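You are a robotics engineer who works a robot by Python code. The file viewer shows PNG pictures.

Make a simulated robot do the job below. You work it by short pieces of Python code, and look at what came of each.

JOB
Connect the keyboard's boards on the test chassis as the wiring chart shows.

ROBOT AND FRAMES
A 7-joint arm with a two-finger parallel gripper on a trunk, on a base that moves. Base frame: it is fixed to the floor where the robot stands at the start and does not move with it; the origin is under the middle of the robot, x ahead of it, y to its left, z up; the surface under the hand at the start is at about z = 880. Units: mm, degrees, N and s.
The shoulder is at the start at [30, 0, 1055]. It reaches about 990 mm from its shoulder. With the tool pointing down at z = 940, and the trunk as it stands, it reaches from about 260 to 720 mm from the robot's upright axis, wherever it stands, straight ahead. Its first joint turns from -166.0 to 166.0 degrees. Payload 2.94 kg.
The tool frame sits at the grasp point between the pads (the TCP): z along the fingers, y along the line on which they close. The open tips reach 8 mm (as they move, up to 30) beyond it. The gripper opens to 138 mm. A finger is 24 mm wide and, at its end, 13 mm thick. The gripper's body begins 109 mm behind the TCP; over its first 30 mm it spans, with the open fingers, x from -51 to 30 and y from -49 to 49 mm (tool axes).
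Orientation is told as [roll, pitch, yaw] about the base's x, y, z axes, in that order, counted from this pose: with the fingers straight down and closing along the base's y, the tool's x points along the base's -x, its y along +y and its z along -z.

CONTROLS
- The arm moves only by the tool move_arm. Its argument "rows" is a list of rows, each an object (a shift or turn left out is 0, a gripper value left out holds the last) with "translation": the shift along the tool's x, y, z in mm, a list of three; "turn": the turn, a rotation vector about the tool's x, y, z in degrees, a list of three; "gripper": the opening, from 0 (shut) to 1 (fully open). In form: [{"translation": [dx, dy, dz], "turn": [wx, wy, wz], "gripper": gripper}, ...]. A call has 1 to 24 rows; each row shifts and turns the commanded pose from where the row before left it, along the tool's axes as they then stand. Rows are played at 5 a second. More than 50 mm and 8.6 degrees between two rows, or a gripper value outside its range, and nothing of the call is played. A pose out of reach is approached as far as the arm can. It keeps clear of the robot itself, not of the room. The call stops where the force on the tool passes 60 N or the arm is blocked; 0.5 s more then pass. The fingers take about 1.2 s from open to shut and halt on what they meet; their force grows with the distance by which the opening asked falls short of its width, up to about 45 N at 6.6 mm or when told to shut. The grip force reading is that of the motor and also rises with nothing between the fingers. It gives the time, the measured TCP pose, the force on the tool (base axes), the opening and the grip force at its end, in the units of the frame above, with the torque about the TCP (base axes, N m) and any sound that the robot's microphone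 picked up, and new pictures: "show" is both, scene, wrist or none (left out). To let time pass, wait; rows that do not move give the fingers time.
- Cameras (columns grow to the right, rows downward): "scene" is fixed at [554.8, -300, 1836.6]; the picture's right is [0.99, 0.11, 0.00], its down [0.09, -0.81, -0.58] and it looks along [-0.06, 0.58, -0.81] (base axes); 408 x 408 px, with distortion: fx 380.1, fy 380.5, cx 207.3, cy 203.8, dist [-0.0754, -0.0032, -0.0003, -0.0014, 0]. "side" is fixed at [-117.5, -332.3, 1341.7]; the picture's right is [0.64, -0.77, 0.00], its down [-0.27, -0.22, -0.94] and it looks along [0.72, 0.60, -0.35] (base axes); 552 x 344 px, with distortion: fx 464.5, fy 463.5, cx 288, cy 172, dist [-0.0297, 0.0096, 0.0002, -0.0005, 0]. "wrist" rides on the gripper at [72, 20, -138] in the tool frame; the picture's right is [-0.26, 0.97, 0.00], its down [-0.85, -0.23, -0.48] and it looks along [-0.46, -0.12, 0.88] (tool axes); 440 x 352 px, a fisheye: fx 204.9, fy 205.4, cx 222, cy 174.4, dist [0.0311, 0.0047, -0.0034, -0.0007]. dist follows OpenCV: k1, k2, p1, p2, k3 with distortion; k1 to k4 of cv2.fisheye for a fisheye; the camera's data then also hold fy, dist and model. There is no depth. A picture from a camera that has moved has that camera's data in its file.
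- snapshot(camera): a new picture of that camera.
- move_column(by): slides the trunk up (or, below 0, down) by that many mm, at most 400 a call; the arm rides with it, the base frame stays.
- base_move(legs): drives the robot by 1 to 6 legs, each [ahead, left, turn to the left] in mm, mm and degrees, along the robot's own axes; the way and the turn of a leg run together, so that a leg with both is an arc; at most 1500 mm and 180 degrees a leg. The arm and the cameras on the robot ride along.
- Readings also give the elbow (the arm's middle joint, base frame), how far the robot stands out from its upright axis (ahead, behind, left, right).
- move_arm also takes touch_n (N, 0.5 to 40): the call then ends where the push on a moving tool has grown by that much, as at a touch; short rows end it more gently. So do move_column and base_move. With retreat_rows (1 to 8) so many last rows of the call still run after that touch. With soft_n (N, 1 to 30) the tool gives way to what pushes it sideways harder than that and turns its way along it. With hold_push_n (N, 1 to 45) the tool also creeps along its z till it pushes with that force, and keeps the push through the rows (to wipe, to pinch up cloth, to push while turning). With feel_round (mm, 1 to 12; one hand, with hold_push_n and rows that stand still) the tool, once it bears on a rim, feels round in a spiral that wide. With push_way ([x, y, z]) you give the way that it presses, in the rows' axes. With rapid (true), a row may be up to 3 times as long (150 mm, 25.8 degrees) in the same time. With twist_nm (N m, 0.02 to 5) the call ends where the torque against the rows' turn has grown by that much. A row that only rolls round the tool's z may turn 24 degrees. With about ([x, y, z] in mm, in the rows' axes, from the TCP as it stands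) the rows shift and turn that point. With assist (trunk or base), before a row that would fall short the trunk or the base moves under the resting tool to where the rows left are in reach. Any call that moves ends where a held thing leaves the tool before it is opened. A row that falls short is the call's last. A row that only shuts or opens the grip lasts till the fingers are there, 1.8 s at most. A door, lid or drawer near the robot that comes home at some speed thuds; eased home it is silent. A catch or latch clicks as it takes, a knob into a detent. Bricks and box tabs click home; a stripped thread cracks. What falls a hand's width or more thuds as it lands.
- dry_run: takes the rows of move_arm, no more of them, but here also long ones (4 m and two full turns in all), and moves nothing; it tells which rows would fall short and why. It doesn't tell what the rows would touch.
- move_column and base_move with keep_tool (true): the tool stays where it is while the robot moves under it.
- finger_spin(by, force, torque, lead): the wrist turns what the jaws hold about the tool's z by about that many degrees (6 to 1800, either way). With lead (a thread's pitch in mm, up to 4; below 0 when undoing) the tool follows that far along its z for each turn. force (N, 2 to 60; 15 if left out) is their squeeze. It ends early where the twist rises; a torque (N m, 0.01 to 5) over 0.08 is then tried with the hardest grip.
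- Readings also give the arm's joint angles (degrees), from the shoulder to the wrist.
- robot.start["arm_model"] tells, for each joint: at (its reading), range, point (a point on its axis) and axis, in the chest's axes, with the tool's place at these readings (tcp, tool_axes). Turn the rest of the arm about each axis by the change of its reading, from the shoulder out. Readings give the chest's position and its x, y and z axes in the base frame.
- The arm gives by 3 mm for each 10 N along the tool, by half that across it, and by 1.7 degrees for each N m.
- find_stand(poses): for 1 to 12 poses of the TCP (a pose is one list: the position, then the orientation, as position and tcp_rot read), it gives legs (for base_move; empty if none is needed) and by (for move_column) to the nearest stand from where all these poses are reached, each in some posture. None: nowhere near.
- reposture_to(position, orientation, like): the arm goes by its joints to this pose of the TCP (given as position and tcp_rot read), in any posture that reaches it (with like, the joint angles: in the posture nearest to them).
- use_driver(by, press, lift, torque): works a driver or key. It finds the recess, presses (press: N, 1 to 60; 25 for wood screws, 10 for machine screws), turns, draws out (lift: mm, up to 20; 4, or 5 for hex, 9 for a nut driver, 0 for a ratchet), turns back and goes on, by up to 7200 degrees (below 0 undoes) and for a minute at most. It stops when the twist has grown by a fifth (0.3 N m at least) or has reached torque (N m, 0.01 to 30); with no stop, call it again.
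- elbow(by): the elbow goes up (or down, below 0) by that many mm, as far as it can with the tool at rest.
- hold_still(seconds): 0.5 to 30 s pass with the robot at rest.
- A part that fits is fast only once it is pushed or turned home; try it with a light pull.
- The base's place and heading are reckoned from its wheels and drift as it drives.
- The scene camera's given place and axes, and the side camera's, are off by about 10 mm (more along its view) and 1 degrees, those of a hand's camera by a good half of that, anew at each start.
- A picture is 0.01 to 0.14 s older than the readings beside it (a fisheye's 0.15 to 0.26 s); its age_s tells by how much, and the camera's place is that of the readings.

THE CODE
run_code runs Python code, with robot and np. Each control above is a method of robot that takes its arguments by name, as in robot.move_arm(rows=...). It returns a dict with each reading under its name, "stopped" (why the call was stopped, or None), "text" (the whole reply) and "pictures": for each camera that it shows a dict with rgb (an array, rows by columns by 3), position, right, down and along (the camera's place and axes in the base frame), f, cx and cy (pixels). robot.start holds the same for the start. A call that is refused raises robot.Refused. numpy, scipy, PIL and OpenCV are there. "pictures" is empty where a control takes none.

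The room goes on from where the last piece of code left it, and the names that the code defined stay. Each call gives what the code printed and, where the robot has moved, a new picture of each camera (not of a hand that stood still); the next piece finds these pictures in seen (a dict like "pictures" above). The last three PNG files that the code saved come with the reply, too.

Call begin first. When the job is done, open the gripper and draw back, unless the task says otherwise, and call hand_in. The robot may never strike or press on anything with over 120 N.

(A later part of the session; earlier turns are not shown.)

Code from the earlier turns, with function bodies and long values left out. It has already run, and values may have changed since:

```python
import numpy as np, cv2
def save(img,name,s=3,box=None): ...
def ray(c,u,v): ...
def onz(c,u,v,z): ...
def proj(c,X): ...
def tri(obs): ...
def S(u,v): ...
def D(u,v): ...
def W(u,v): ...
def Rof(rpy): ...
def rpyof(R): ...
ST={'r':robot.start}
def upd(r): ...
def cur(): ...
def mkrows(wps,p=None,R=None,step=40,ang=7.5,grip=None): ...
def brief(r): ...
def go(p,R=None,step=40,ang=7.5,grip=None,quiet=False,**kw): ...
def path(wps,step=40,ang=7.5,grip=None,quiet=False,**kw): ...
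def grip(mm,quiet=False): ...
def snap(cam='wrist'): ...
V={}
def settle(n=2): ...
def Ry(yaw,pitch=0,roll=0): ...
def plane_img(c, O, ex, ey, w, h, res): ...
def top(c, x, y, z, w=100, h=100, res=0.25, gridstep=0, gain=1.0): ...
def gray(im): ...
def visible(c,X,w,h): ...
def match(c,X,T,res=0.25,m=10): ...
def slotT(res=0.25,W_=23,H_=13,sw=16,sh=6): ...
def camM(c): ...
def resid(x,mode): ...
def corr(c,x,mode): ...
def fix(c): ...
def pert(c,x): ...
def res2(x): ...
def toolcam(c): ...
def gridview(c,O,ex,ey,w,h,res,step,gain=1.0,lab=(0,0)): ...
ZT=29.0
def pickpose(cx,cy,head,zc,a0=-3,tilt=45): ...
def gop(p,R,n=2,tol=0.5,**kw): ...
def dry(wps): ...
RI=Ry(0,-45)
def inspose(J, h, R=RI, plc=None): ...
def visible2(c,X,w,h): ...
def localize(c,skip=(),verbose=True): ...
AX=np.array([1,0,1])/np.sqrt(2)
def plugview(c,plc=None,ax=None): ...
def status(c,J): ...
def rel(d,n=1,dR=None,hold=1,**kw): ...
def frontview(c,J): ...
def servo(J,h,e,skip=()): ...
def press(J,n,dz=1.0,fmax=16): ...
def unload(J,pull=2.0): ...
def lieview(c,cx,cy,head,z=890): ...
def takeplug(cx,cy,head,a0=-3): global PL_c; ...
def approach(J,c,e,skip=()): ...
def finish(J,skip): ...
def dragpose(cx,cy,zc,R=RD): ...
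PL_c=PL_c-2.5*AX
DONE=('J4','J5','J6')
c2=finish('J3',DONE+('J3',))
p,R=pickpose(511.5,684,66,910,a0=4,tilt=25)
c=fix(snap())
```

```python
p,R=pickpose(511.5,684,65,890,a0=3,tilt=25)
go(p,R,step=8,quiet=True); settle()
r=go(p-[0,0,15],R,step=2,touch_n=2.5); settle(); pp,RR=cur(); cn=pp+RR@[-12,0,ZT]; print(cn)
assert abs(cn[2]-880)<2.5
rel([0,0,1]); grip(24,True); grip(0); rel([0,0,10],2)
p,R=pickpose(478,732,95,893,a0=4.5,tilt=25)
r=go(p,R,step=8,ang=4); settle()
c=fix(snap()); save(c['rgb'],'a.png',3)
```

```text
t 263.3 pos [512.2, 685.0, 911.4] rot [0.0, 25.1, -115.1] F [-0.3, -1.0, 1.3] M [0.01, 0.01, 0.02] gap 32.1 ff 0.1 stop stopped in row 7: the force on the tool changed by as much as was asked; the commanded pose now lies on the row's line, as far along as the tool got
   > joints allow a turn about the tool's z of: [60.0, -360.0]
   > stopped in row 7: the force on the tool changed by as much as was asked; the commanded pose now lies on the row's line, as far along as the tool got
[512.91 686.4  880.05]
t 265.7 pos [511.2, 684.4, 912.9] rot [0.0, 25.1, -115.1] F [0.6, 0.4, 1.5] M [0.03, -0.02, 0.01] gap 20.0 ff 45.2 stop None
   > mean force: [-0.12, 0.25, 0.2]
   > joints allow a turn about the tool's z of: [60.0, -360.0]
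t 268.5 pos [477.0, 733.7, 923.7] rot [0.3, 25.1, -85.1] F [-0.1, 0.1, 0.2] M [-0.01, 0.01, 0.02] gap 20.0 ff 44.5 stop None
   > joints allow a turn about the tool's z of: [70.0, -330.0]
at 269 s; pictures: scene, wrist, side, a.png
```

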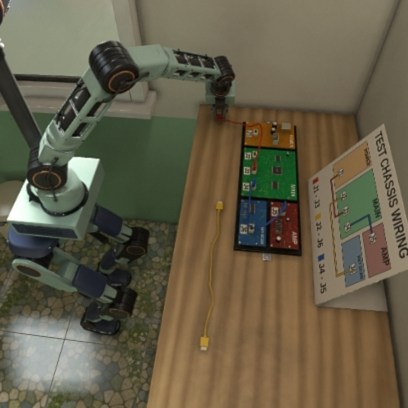

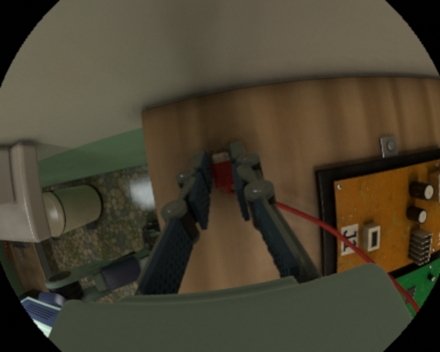

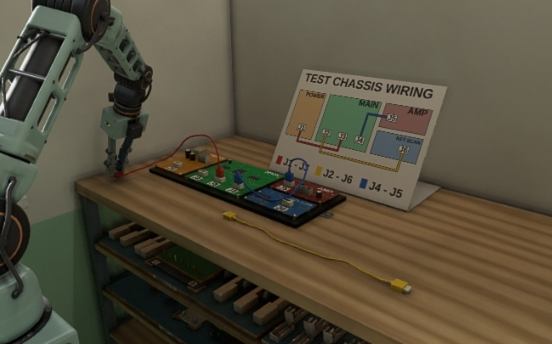

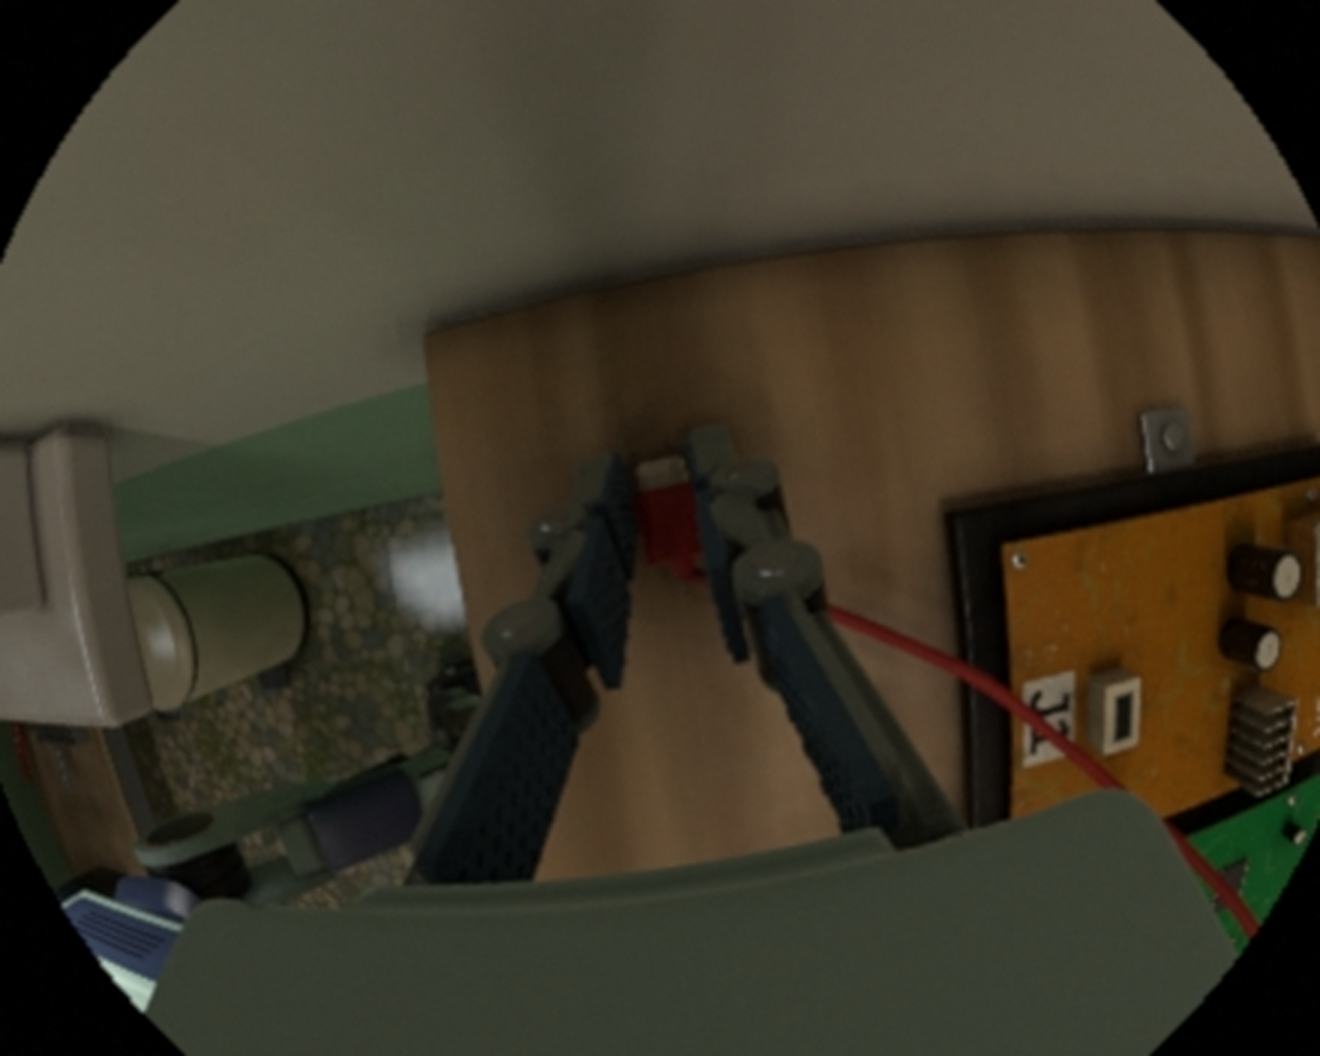

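```python
p,R=pickpose(478,732,103,887,a0=4.5,tilt=25); go(p,R,step=5,ang=4,quiet=True)
r=go(p-[0,0,10],R,step=2,touch_n=2.5); rel([0,0,0.5])
grip(33,True); rel([0,0,25],3)
p,R=pickpose(478,732,103,905); go(p,R,step=10,ang=5); settle(); print(ST['r']['joint angles'])
c=fix(snap()); save(lieview(c,478,732,103),'a.png',1); save(c['rgb'],'b.png',2)
```

```text
t 271.4 pos [477.2, 735.8, 912.0] rot [0.0, 25.0, -77.3] F [0.1, 0.3, 0.1] M [0.02, -0.01, -0.04] gap 20.0 ff 44.9 stop stopped in row 6: the force on the tool changed by as much as was asked; the commanded pose now lies on the row's line, as far along as the tool got
   > joints allow a turn about the tool's z of: [80.0, -320.0]
   > stopped in row 6: the force on the tool changed by as much as was asked; the commanded pose now lies on the row's line, as far along as the tool got
t 274.8 pos [479.8, 717.5, 935.7] rot [0.2, 44.6, -76.5] F [-0.5, 0.3, 0.3] M [-0.01, -0.01, -0.02] gap 33.0 ff 0.1 stop None
   > joints allow a turn about the tool's z of: [100.0, -320.0]
[4.2, 42.7, 40.0, 92.0, 25.3, 45.4, 84.7]
at 275 s; pictures: scene, wrist, side, a.png, b.png
```

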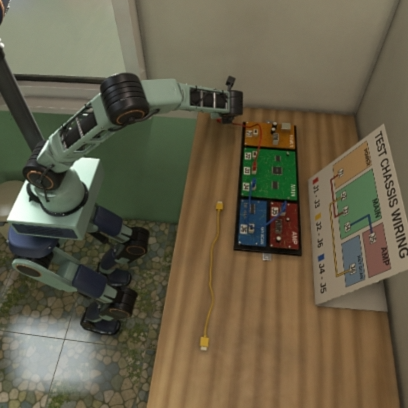

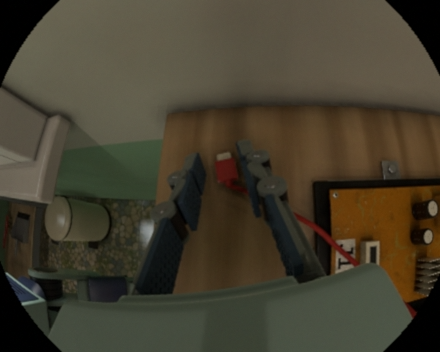

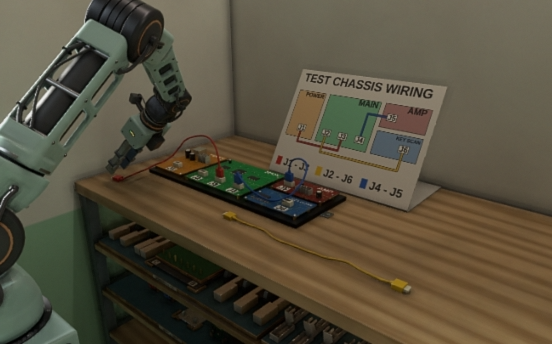

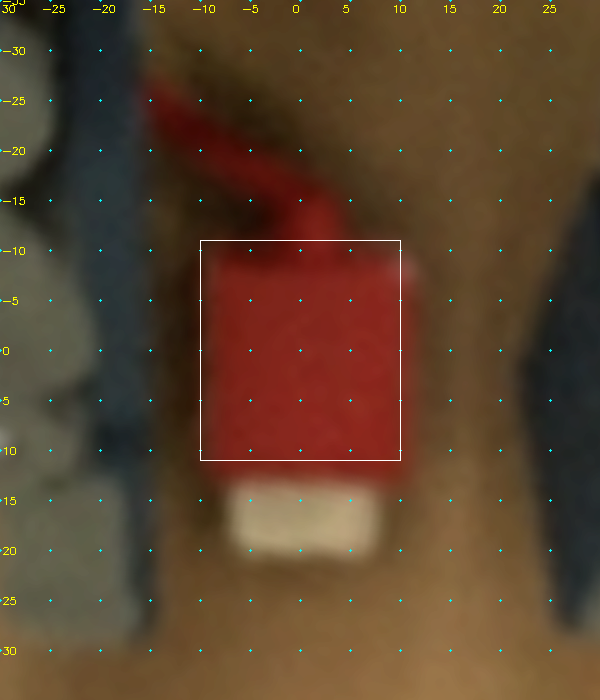

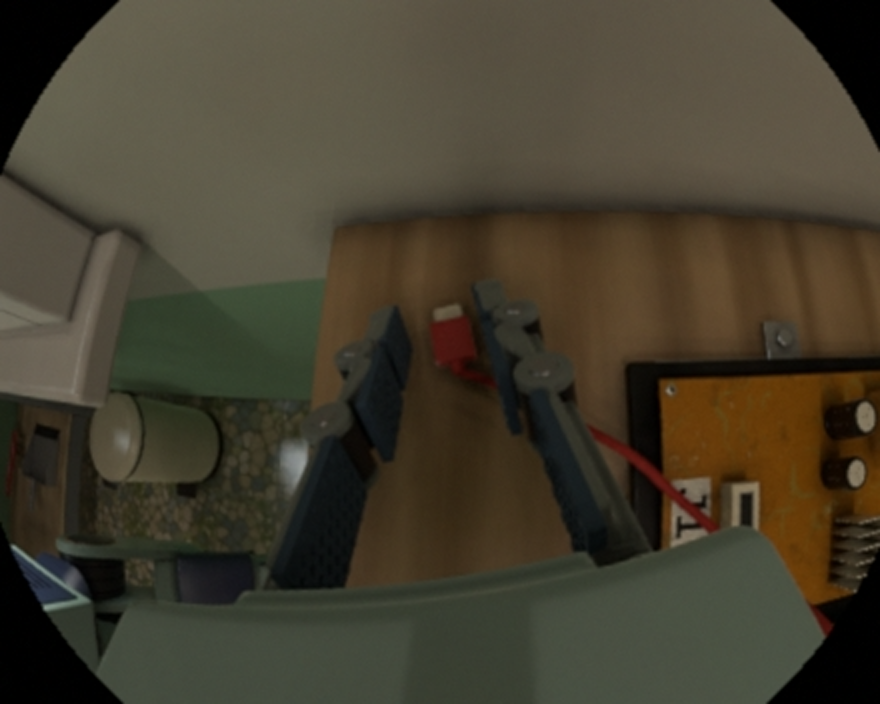

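```python
c=takeplug(476.7,733.5,102)
```

```text
t 278.1 pos [479.7, 719.3, 909.4] rot [0.0, 45.3, -78.3] F [1.0, 0.1, -0.2] M [0.02, 0.04, -0.01] gap 33.0 ff 0.0 stop stopped in row 5: the force on the tool changed by as much as was asked; the commanded pose now lies on the row's line, as far along as the tool got
   > joints allow a turn about the tool's z of: [110.0, -320.0]
   > stopped in row 5: the force on the tool changed by as much as was asked; the commanded pose now lies on the row's line, as far along as the tool got
corner [477.21 731.22 880.57]
t 280.4 pos [479.7, 719.3, 909.9] rot [0.1, 45.2, -77.7] F [0.0, -0.1, 0.4] M [-0.01, -0.01, 0.03] gap 19.9 ff 44.6 stop None
   > mean force: [-0.2, 0.13, 0.37]
   > joints allow a turn about the tool's z of: [110.0, -320.0]
PL_c [-7.44  0.   27.84]
t 281.9 pos [479.9, 718.1, 938.5] rot [0.1, 45.1, -77.8] F [0.6, 0.0, 0.0] M [0.0, -0.02, -0.03] gap 19.9 ff 44.9 stop None
   > joints allow a turn about the tool's z of: [100.0, -320.0]
at 282 s; pictures: scene, wrist, side, a.png
```

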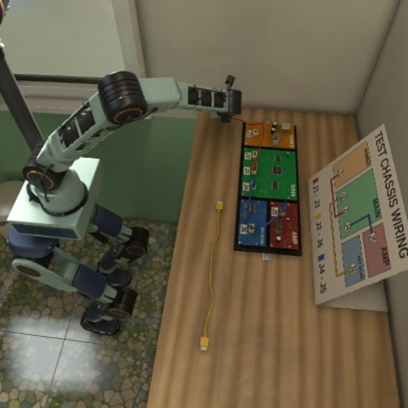

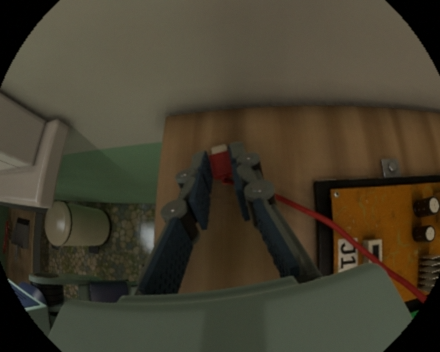

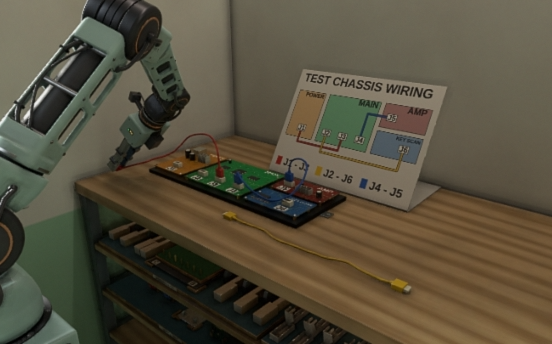

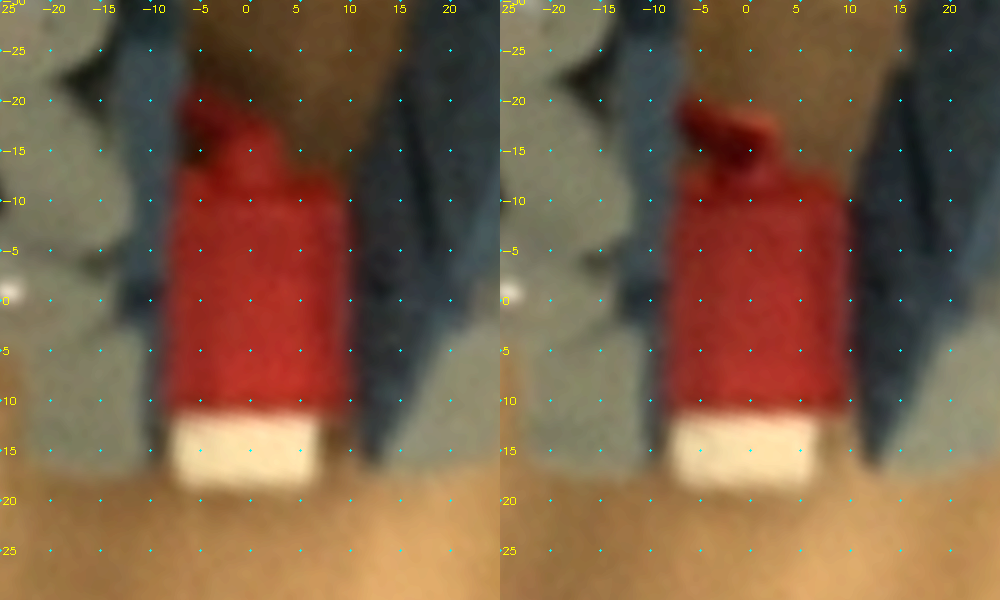

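```python
PL_c=PL_c-0.3*AX; print(PL_c)
go([490,690,990],Ry(-55,20),step=15,ang=5)
go([520,660,1010],Ry(-15,-20),step=15,ang=5)
r=upd(robot.move_column(by=-120,keep_tool=True)); brief(r); print(r['joint angles'])
s1=snap('scene')
go(inspose('J1',45)+[-10,0,0],RI,step=12,ang=5)
go(inspose('J1',22),RI,step=12,ang=5); settle()
DONE=('J4','J5','J6','J3')
s2=snap('scene'); c=localize(fix(snap()),skip=DONE); e=status(c,'J1'); print(ST['r']['joint angles'])
save(np.hstack([s1['rgb'][60:300,120:380],s2['rgb'][60:300,120:380]]),'a.png',3); save(np.hstack([frontview(c,'J1'),plugview(c)]),'b.png',1)
```

```text
[-7.65  0.   27.63]
t 283.6 pos [490.2, 690.4, 990.1] rot [0.1, 19.8, -55.3] F [-0.1, 0.0, -0.9] M [0.01, -0.02, 0.0] gap 19.9 ff 43.9 stop None
   > joints allow a turn about the tool's z of: [90.0, -290.0]
t 286.5 pos [520.6, 660.5, 1012.0] rot [0.3, -19.9, -15.1] F [0.1, -0.6, -0.1] M [0.01, -0.01, 0.0] gap 19.9 ff 44.5 stop None
   > joints allow a turn about the tool's z of: [110.0, -260.0]
t 288.9 pos [520.1, 660.2, 1012.5] rot [0.3, -19.8, -15.1] F [0.1, -0.1, 0.0] M [0.02, 0.04, 0.02] gap 19.9 ff 44.4 stop None
[-26.1, 28.1, 27.0, 64.0, -30.3, 82.2, 66.1]
t 290.5 pos [577.1, 649.3, 992.2] rot [-0.6, -44.9, 0.5] F [0.2, 0.7, -0.5] M [-0.01, 0.01, 0.03] gap 19.9 ff 44.4 stop None
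   > joints allow a turn about the tool's z of: [100.0, -250.0]
t 291.2 pos [586.3, 649.9, 970.1] rot [0.0, -44.9, -0.1] F [0.6, -0.3, -0.2] M [-0.03, 0.01, -0.01] gap 19.9 ff 44.6 stop None
   > joints allow a turn about the tool's z of: [100.0, -250.0]
loc ['L1', 'L2', 'L3', 'L4', 'J1', 'J2'] [ 0.12 -0.21 -0.49  0.02  0.03 -0.08] rms px 0.1411506265252551
tip-socket [ 0.37  0.09 20.93] axis [-0.  0. -1.] rpy [  0.   -44.79   0.03] reading diff [ 0.24 -0.2  -0.86]
[-26.2, 20.2, 20.8, 91.9, -54.1, 46.4, 74.7]
at 292 s; pictures: scene, wrist, side, a.png, b.png
```

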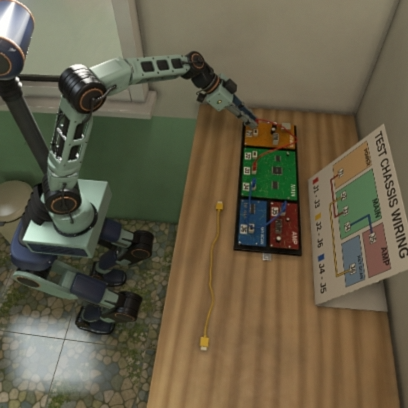

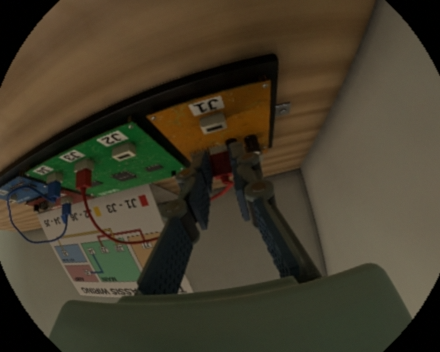

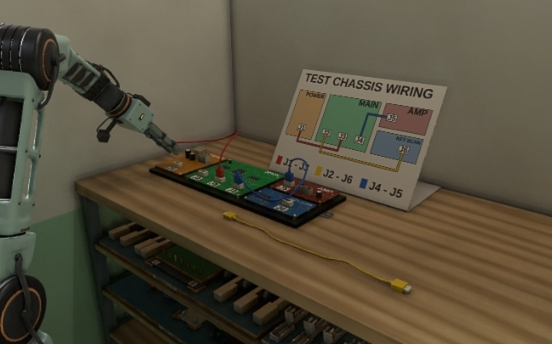

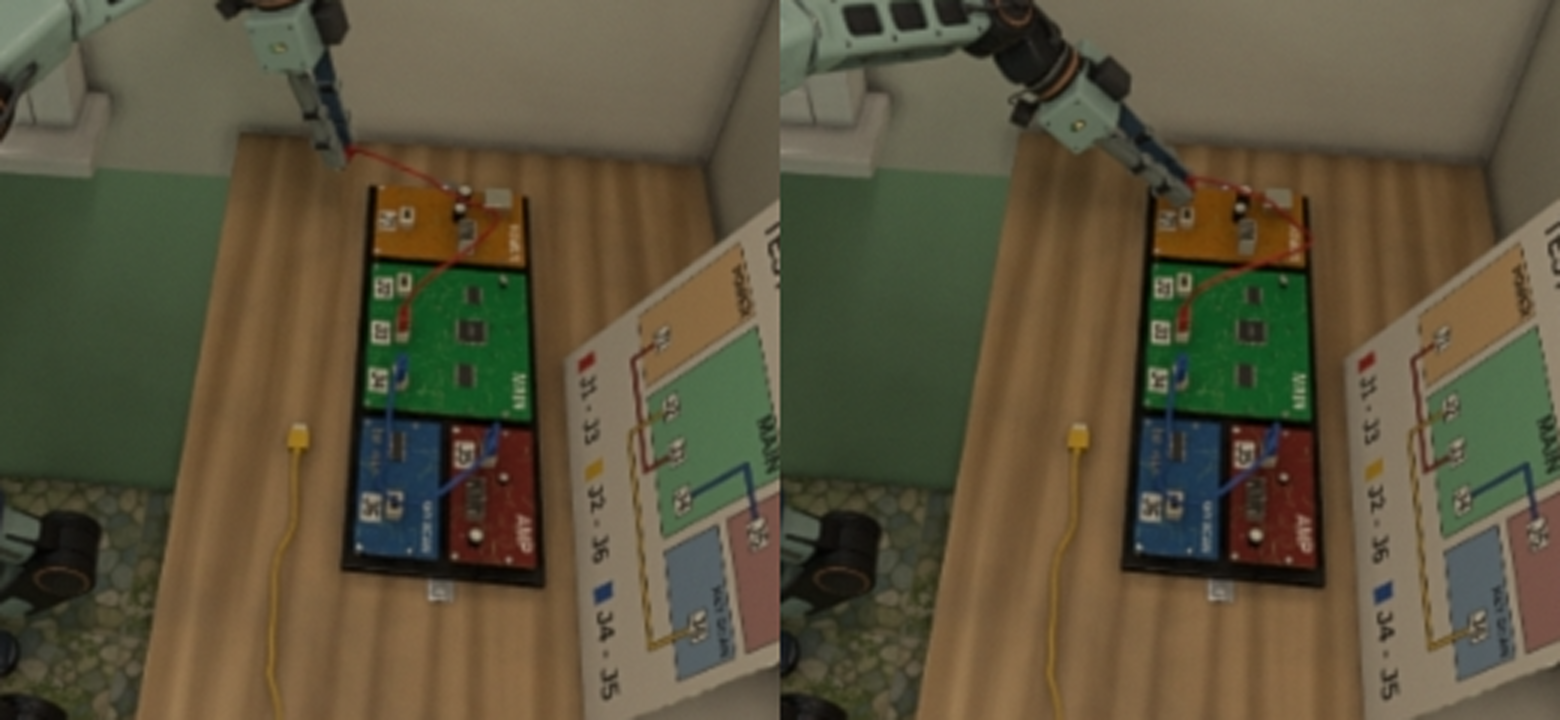

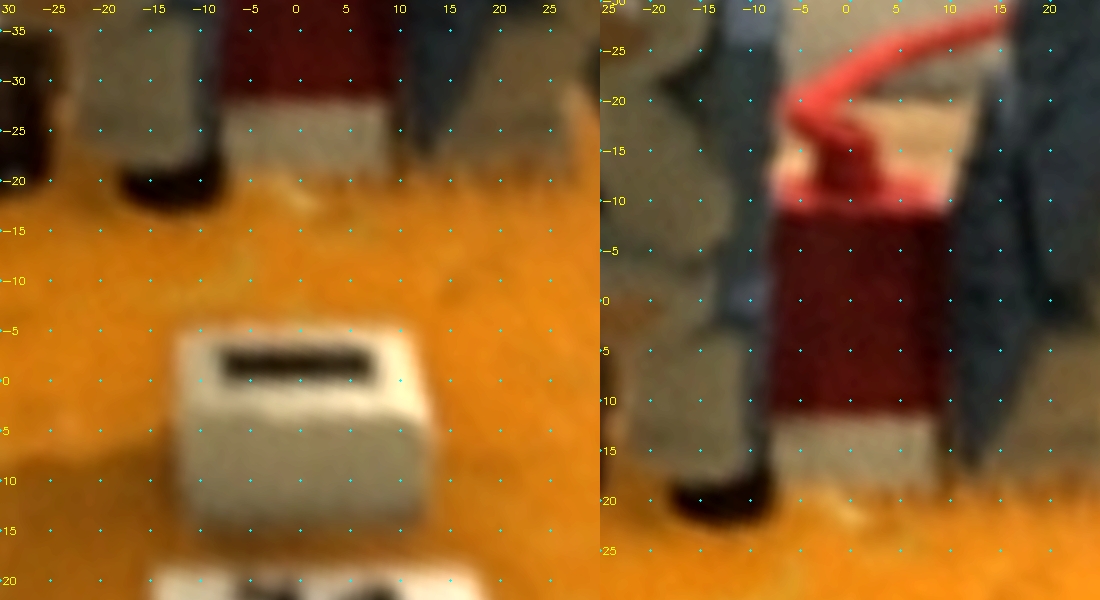

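```python
c,e=approach('J1',c,e,skip=DONE)
f1=frontview(c,'J1')
r=rel([0,0,-9],9,hold=0,touch_n=5); brief(r)
r=settle(3)
c=localize(fix(snap()),skip=DONE+('J1',)); e=status(c,'J1')
save(np.hstack([f1,frontview(c,'J1')]),'a.png',1)
```

```text
loc ['L1', 'L2', 'L3', 'L4', 'J1', 'J2'] [ 0.01 -0.19 -0.43  0.02  0.02 -0.09] rms px 0.12293762331903052
tip-socket [ 0.24  0.02 21.  ] axis [-0. -0. -1.] rpy [ -0.01 -44.79   0.02] reading diff [ 0.11 -0.26 -0.8 ]
loc ['L1', 'L2', 'L3', 'L4', 'J1', 'J2'] [ 0.4  -0.58  0.41 -0.06  0.   -0.16] rms px 0.14690646556131334
tip-socket [ 0.49 -0.63  9.02] axis [-0. -0. -1.] rpy [ -0.1  -44.94   0.07] reading diff [-0.02 -0.56  1.06]
loc ['L1', 'L2', 'L3', 'L4', 'J2'] [-0.37 -0.22 -0.21  0.03  0.   -0.06] rms px 0.06800637367484456
tip-socket [0.25 0.56 2.08] axis [-0.  0. -1.] rpy [  0.05 -44.85  -0.  ] reading diff [ 0.18  0.36 -0.25]
loc ['L1', 'L2', 'L3', 'L4', 'J2'] [ 0.18 -0.19 -0.76  0.05  0.07 -0.15] rms px 0.05923017993010408
tip-socket [-0.05  0.39  3.5 ] axis [-0.  0. -1.] rpy [  0.06 -44.83   0.06] reading diff [ 0.6   0.05 -0.52]
loc ['L1', 'L2', 'L3', 'L4', 'J2'] [ 0.61 -0.41  0.43 -0.04  0.05 -0.14] rms px 0.04764438291873035
tip-socket [ 1.38 -0.71  3.35] axis [-0.  0. -1.] rpy [  0.01 -44.85   0.07] reading diff [ 0.91 -0.22  0.82]
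loc ['L1', 'L2', 'L3', 'L4', 'J2'] [ 0.49 -0.35  0.45 -0.04  0.04 -0.13] rms px 0.04981400787971864
tip-socket [ 1.26 -0.61  3.38] axis [-0.  0. -1.] rpy [  0.02 -44.86   0.05] reading diff [ 0.78 -0.22  0.85]
t 297.5 pos [585.9, 648.9, 948.8] rot [0.2, -44.8, -0.1] F [0.3, -0.9, -0.3] M [-0.03, -0.01, -0.02] gap 19.9 ff 44.8 stop stopped in row 4: the force on the tool changed by as much as was asked; the commanded pose now lies on the row's line, as far along as the tool got
   > joints allow a turn about the tool's z of: [100.0, -260.0]
   > stopped in row 4: the force on the tool changed by as much as was asked; the commanded pose now lies on the row's line, as far along as the tool got
loc ['L1', 'L2', 'L3', 'L4', 'J2'] [ 0.02  0.04  0.56 -0.03  0.02 -0.1 ] rms px 0.06354570121034638
tip-socket [ 0.58 -0.32  1.24] axis [-0.  0. -1.] rpy [  0.03 -44.83   0.05] reading diff [0.33 0.47 0.92]
at 298 s; pictures: scene, wrist, side, a.png
```

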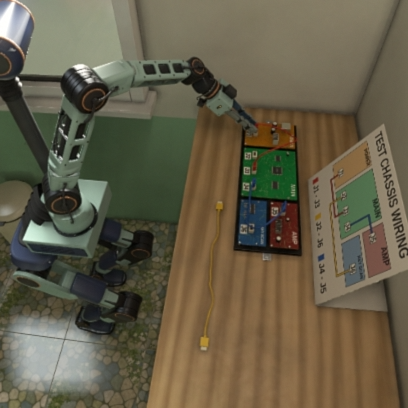

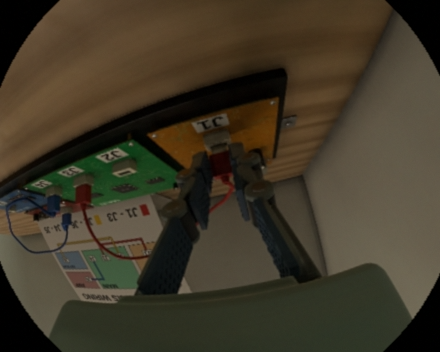

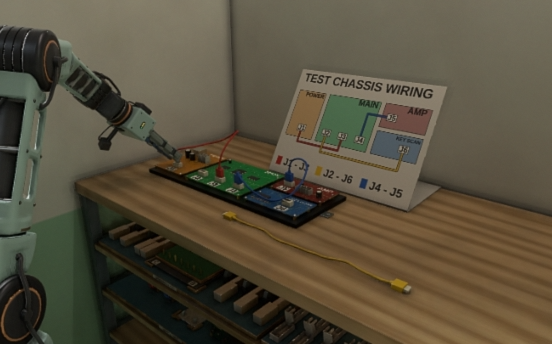

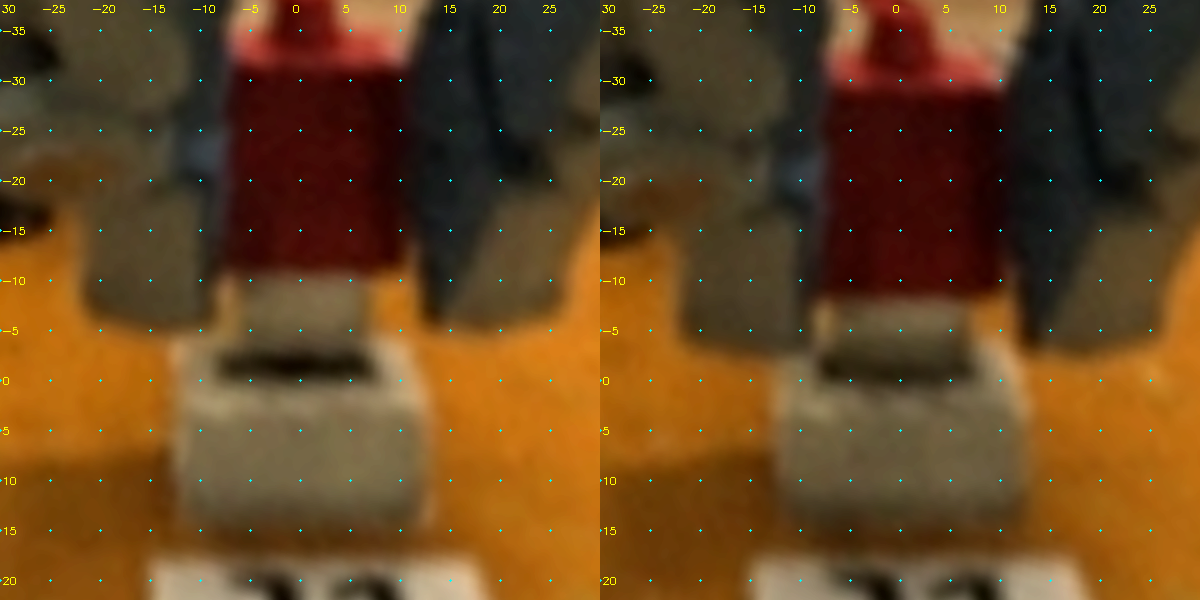

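```python
r=press('J1',6,0.8,4)
c=localize(fix(snap()),skip=DONE+('J1',)); e=status(c,'J1')
save(np.hstack([frontview(c,'J1'),plugview(c)]),'a.png',1)
```

```text
0 [0.2  0.57 1.55] F [-0.57  0.19  0.34] pitch [0.2, -44.9, -0.1] None []
1 [0.26 0.57 1.09] F [ 0.27 -0.32  1.5 ] pitch [0.2, -45.0, -0.1] None []
2 [-0.36  0.37 -0.7 ] F [-2.12 -0.31  1.39] pitch [0.2, -44.8, -0.1] None []
3 [ 0.02 -0.77 -0.77] F [-0.14 -0.09  2.26] pitch [0.2, -45.1, -0.2] None []
4 [ 0.06 -0.7  -1.01] F [-1.39 -0.06  3.88] pitch [0.1, -45.0, -0.1] None []
loc ['L1', 'L2', 'L3', 'L4', 'J2'] [ 0.3   0.1   0.23 -0.01  0.06 -0.1 ] rms px 0.0768265681300815
tip-socket [ 0.62 -0.19 -1.03] axis [ 0.  0. -1.] rpy [  0.01 -45.     0.06] reading diff [ 0.56  0.5  -0.01]
at 302 s; pictures: scene, wrist, side, a.png
```

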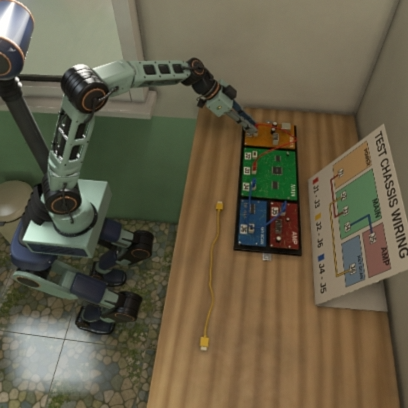

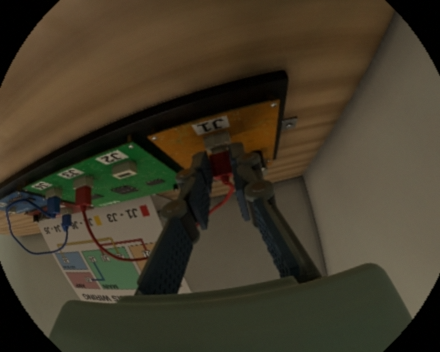

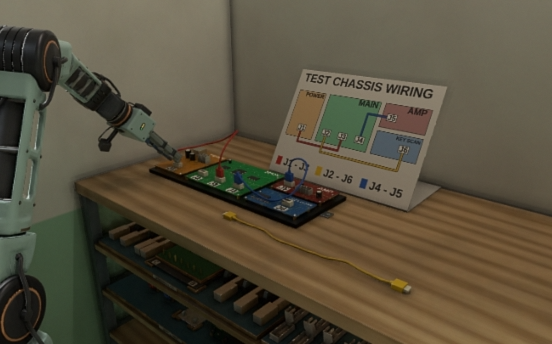

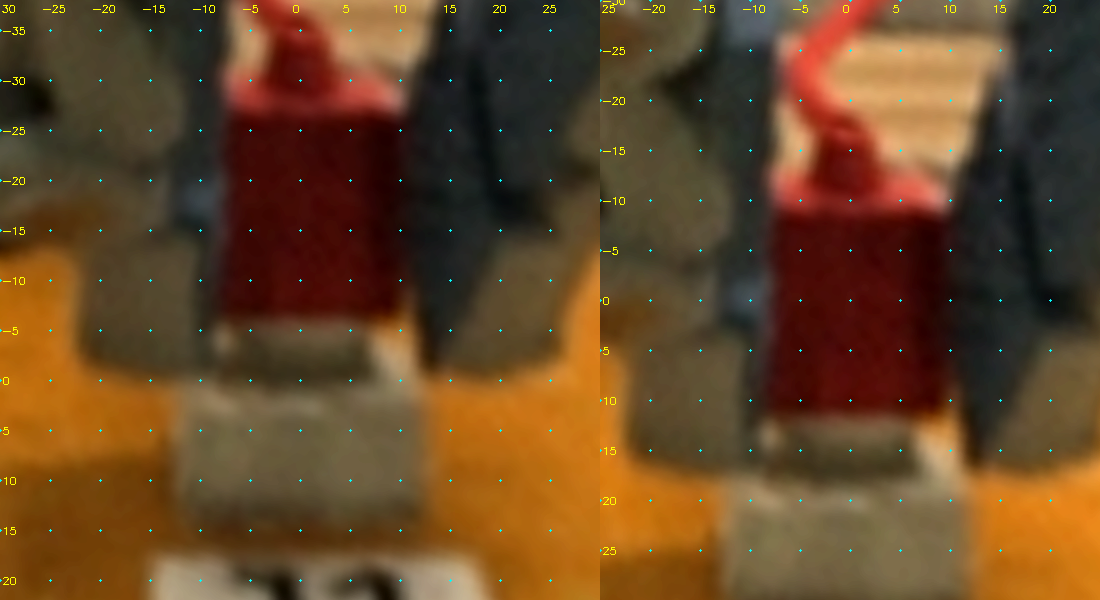

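```python
rel([-0.6,0,0])
r=press('J1',16,1.3,15.5)
c=localize(fix(snap()),skip=DONE+('J1',)); e=status(c,'J1')
save(np.hstack([frontview(c,'J1'),plugview(c)]),'a.png',1)
```

```text
0 [ 0.23  0.52 -1.68] F [0.29 0.37 4.6 ] pitch [0.2, -45.3, -0.2] None []
1 [ 0.19  0.57 -1.94] F [-0.17  0.92  6.52] pitch [0.2, -45.4, -0.1] None []
2 [-0.11  1.   -2.73] F [0.61 0.22 7.09] pitch [0.3, -45.4, -0.2] None []
3 [-0.21  1.   -3.03] F [0.43 0.38 7.49] pitch [0.3, -45.4, -0.2] None []
4 [ 0.29 -0.2  -2.93] F [-1.6  -0.54  9.49] pitch [0.3, -45.4, -0.2] None []
5 [ 0.12  1.82 -4.66] F [-1.97 -0.49 10.31] pitch [0.4, -45.8, -0.3] None []
6 [ 0.61  0.07 -6.55] F [-1.77 -0.21  8.19] pitch [0.4, -45.6, -0.2] None ['heard: snap']
7 [-0.22 -0.66 -7.01] F [-0.48  0.4   8.52] pitch [0.5, -45.9, -0.2] None []
8 [-0.28 -0.63 -7.06] F [-2.28 -0.53  9.99] pitch [0.4, -45.8, -0.2] None []
9 [-0.3  -0.83 -7.03] F [-0.63 -0.08 12.44] pitch [0.2, -46.1, -0.1] None []
10 [-0.3  -0.73 -7.03] F [-2.86 -0.57 14.06] pitch [0.2, -46.1, -0.1] None []
11 [-0.25 -0.66 -7.08] F [-2.59 -0.99 14.94] pitch [0.3, -46.2, -0.1] None []
12 [-0.29 -0.73 -7.14] F [-2.38 -0.68 17.86] pitch [0.2, -46.3, -0.1] None []
loc ['L1', 'L2', 'L3', 'L4'] [ 0.47  0.12 -0.32  0.02  0.09 -0.05] rms px 0.04100545758536003
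tip-socket [ 0.49  0.22 -7.44] axis [ 0.02  0.   -1.  ] rpy [  0.19 -46.31   0.05] reading diff [ 0.77  0.89 -0.31]
at 311 s; pictures: scene, wrist, side, a.png
```

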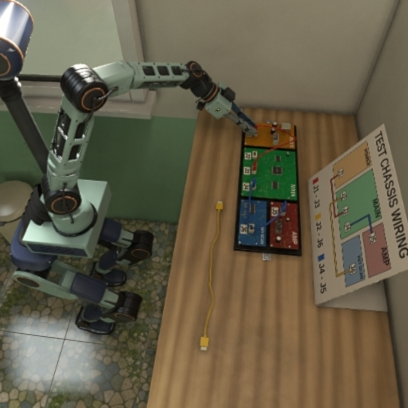

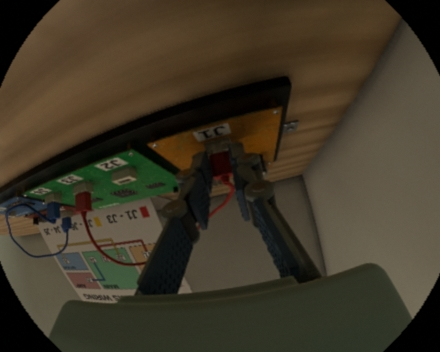

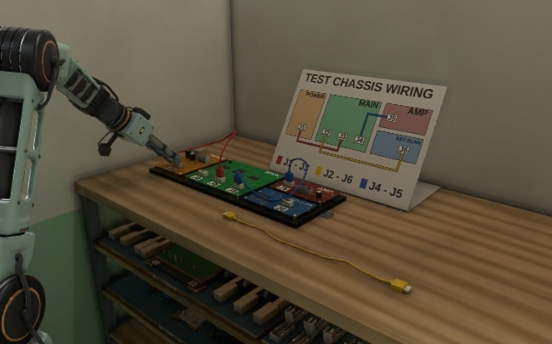

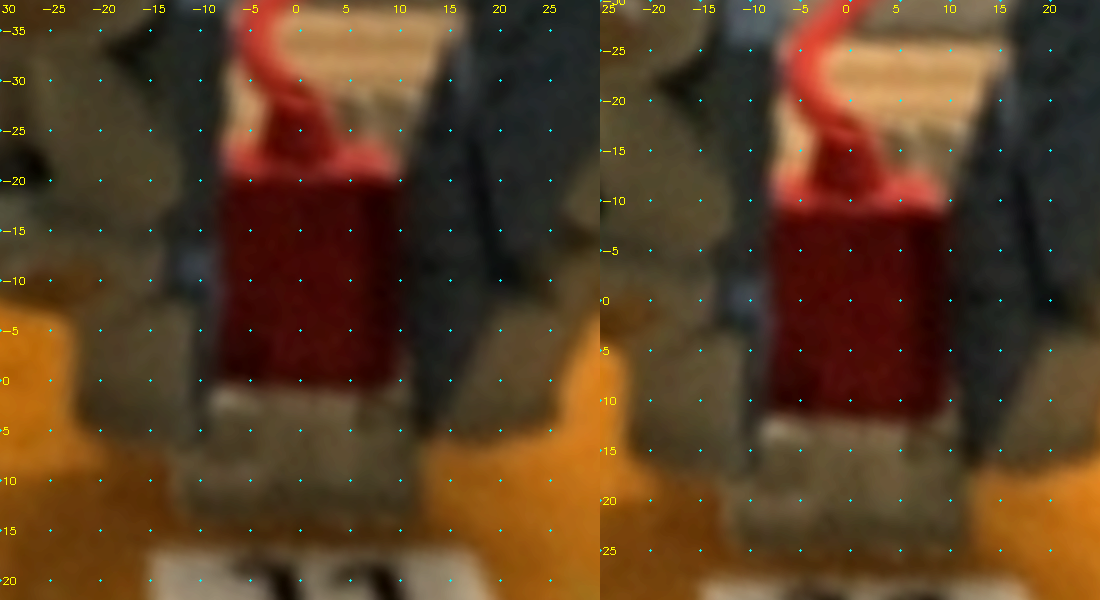

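```python
DONE=('J1','J3','J4','J5','J6')
c2=finish('J1',DONE)
save(frontview(c2,'J1'),'a.png',1)
path([([510,620,1050],Ry(0,-35)),([510,330,1050],Ry(0,-20)),([600,280,1030],Ry(0,0))]); grip(110,True); settle()
c=localize(fix(snap()),skip=DONE); V['n']=c
go([540,262,985],Ry(0,-40)); settle()
c3=localize(fix(snap()),skip=DONE); V['o']=c3
save(np.hstack([top(k,630,320,915,240,180,0.4,20,1.5) for k in(c,c3)]),'b.png',1); save(c3['rgb'],'c.png',3)
```

```text
up 3.0 [-0.3  -0.73 -7.13] [-2.55, -0.89, 13.45] []
 up 3.0 [-0.22 -0.64 -7.01] [-1.95, 0.11, 9.19] []
 up 3.0 [-0.35 -0.69 -7.09] [0.46, 0.15, 4.9] []
 up 2.8 [-0.33 -0.7  -7.12] [0.75, 0.92, 0.89] []
 up 1.2 [-0.29 -0.66 -7.07] [0.49, 0.27, -1.36] []
 up 0.8 [-0.36 -0.66 -7.  ] [-0.29, -0.01, -3.8] []
[-1.65, 0.59, -2.58]
t 318.2 pos [549.9, 649.8, 975.7] rot [0.3, -45.1, -0.1] F [-0.5, -0.1, -0.5] M [-0.01, -0.03, 0.01] gap 31.8 ff 0.4 stop None
   > joints allow a turn about the tool's z of: [100.0, -250.0]
loc ['L1', 'L2', 'L3', 'L4', 'J2'] [ 0.11 -0.31  0.02 -0.01  0.03 -0.14] rms px 0.0681597670100408
t 322.1 pos [599.4, 281.6, 1029.7] rot [0.2, 0.1, -0.2] F [0.0, 0.1, 0.1] M [0.01, 0.01, -0.01] gap 31.4 ff 0.1 stop None
   > joints allow a turn about the tool's z of: [190.0, -180.0]
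loc ['L2', 'L3', 'L4', 'L6', 'C1', 'C2', 'J2'] [ 0.35  0.99 -0.68 -0.05  0.06  0.  ] rms px 0.09310192793654971
t 325.7 pos [540.2, 261.1, 984.6] rot [-0.1, -40.2, 0.0] F [0.5, -0.3, 0.5] M [-0.01, 0.05, 0.0] gap 110.6 ff 0.1 stop None
   > joints allow a turn about the tool's z of: [30.0, -160.0]
loc ['L3', 'L4', 'L6'] [ 0.74  0.81  0.03 -0.03  0.07 -0.11] rms px 0.04865763935282914
at 326 s; pictures: scene, wrist, side, a.png, b.png, c.png
```

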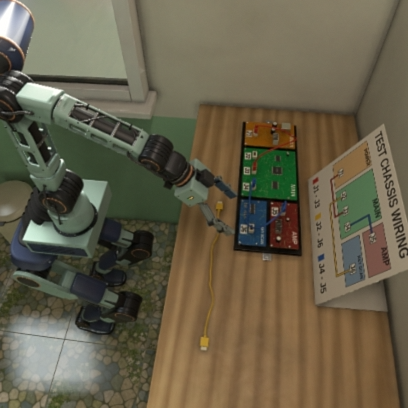

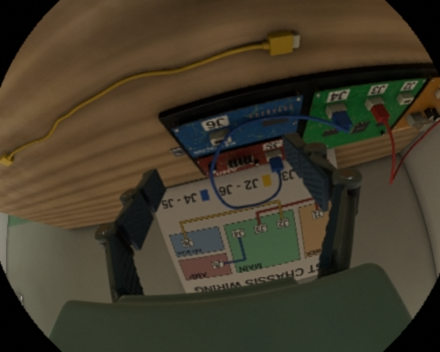

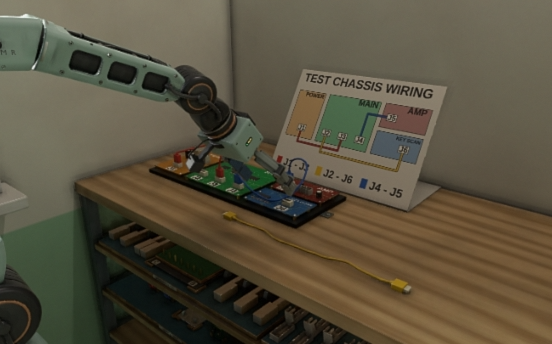

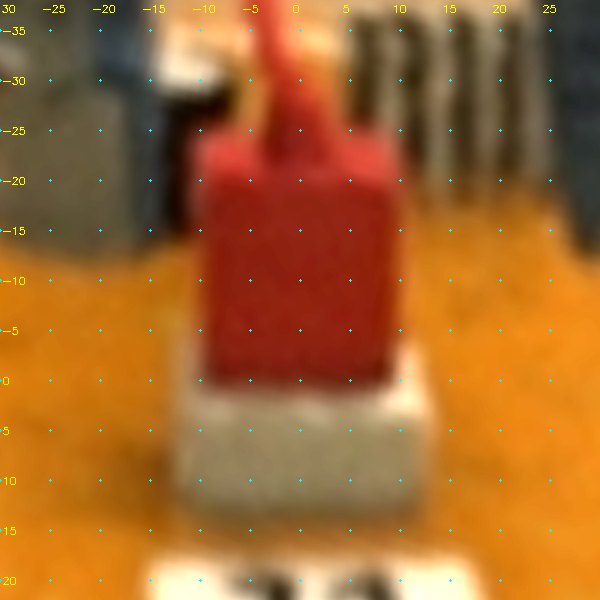

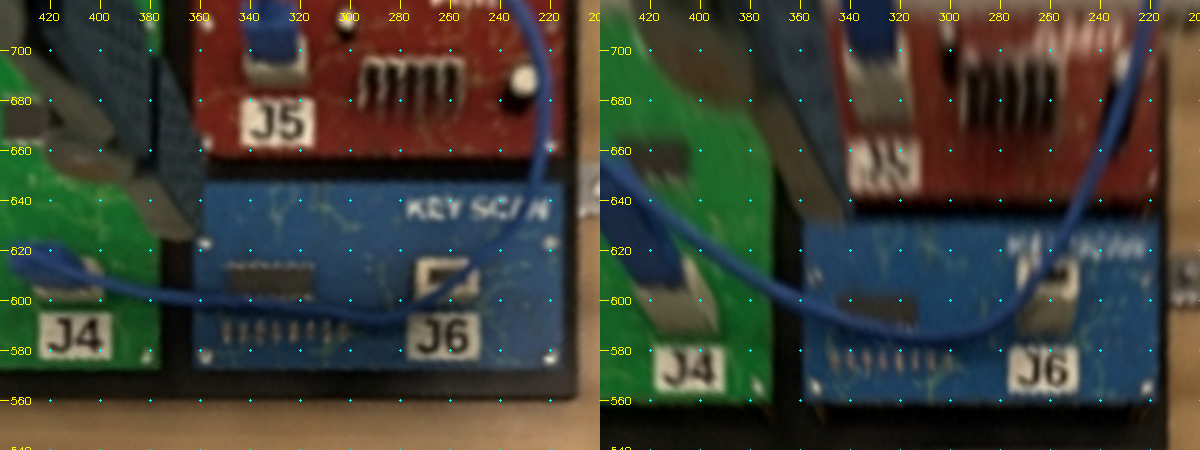

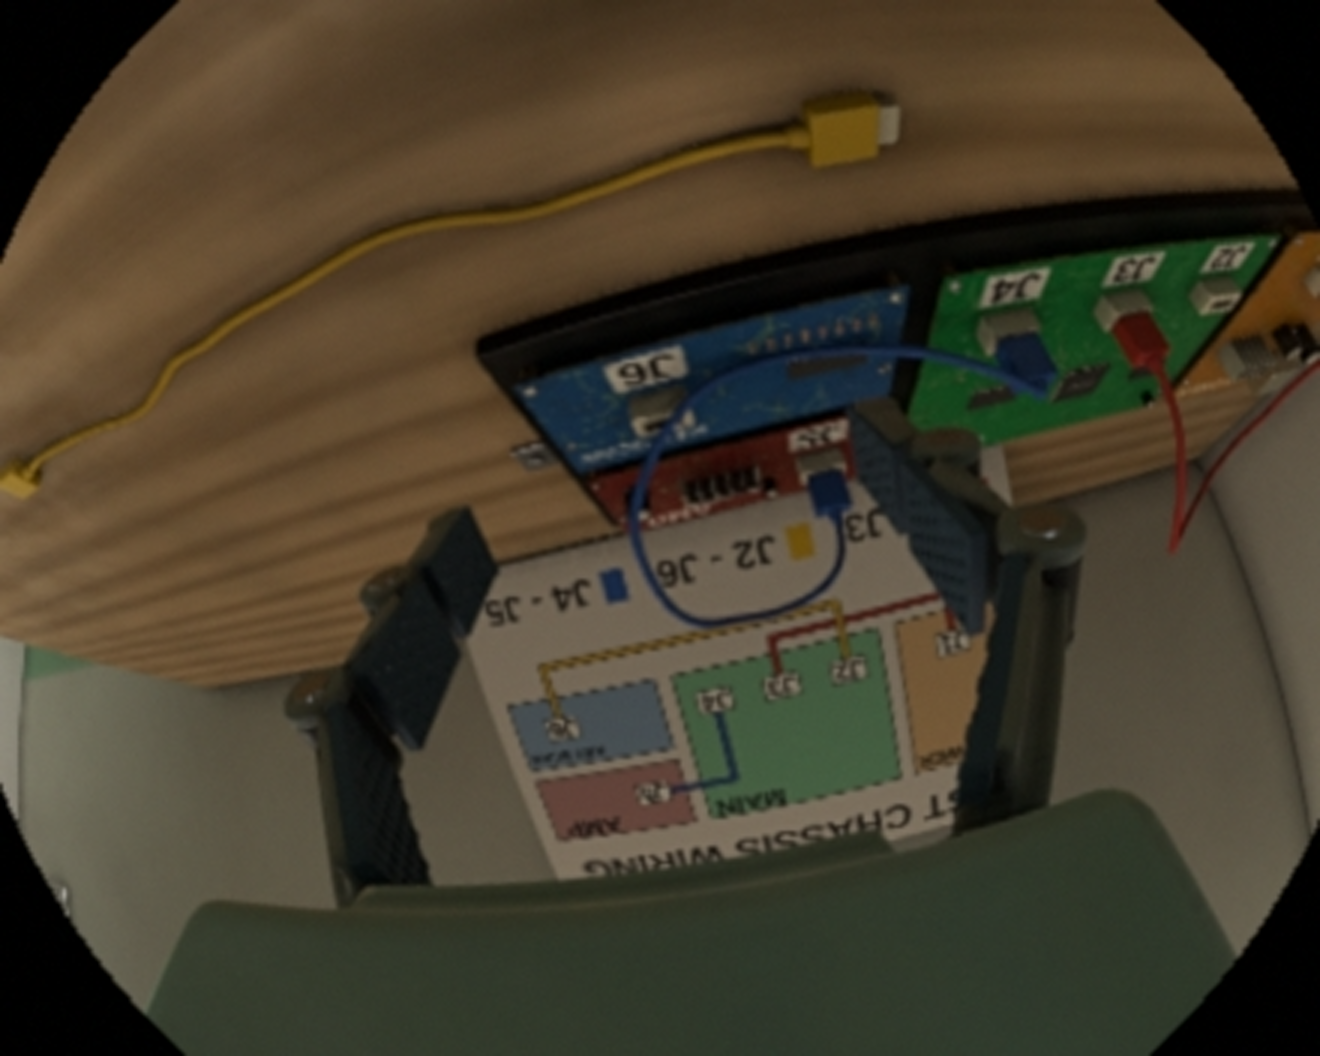

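```python
grip(0,True)
Rn=Ry(0,-10)
def tippose(x,y,z,R=Rn): return np.array([x,y,z])-R@np.array([12,0,ZT])
go(tippose(555,258,975),Rn,step=20); go(tippose(560,258,919),Rn,step=10,touch_n=3)
r=go(tippose(628,258,919),Rn,step=5,touch_n=3); settle()
c=fix(snap()); s1=snap('side'); s2=snap('scene')
save(c['rgb'],'a.png',3); save(np.hstack([s1['rgb'][120:260,210:370],s2['rgb'][150:290,200:340]]),'b.png',5)
```

```text
t 329.0 pos [562.2, 258.7, 1005.8] rot [-0.2, -10.1, 0.2] F [-0.1, 0.5, -0.6] M [-0.01, 0.0, -0.03] gap 0.0 ff 33.2 stop None
   > joints allow a turn about the tool's z of: [190.0, -170.0]
t 331.6 pos [566.8, 258.7, 949.7] rot [-0.1, -10.1, 0.1] F [0.1, -0.1, 0.9] M [0.0, -0.02, 0.01] gap 0.0 ff 33.4 stop None
   > joints allow a turn about the tool's z of: [190.0, -170.0]
t 334.7 pos [635.6, 255.7, 949.8] rot [0.4, -9.9, 0.1] F [-0.6, 0.1, -0.7] M [0.0, 0.04, -0.01] gap 0.0 ff 33.5 stop None
   > joints allow a turn about the tool's z of: [200.0, -180.0]
at 335 s; pictures: scene, wrist, side, a.png, b.png
```

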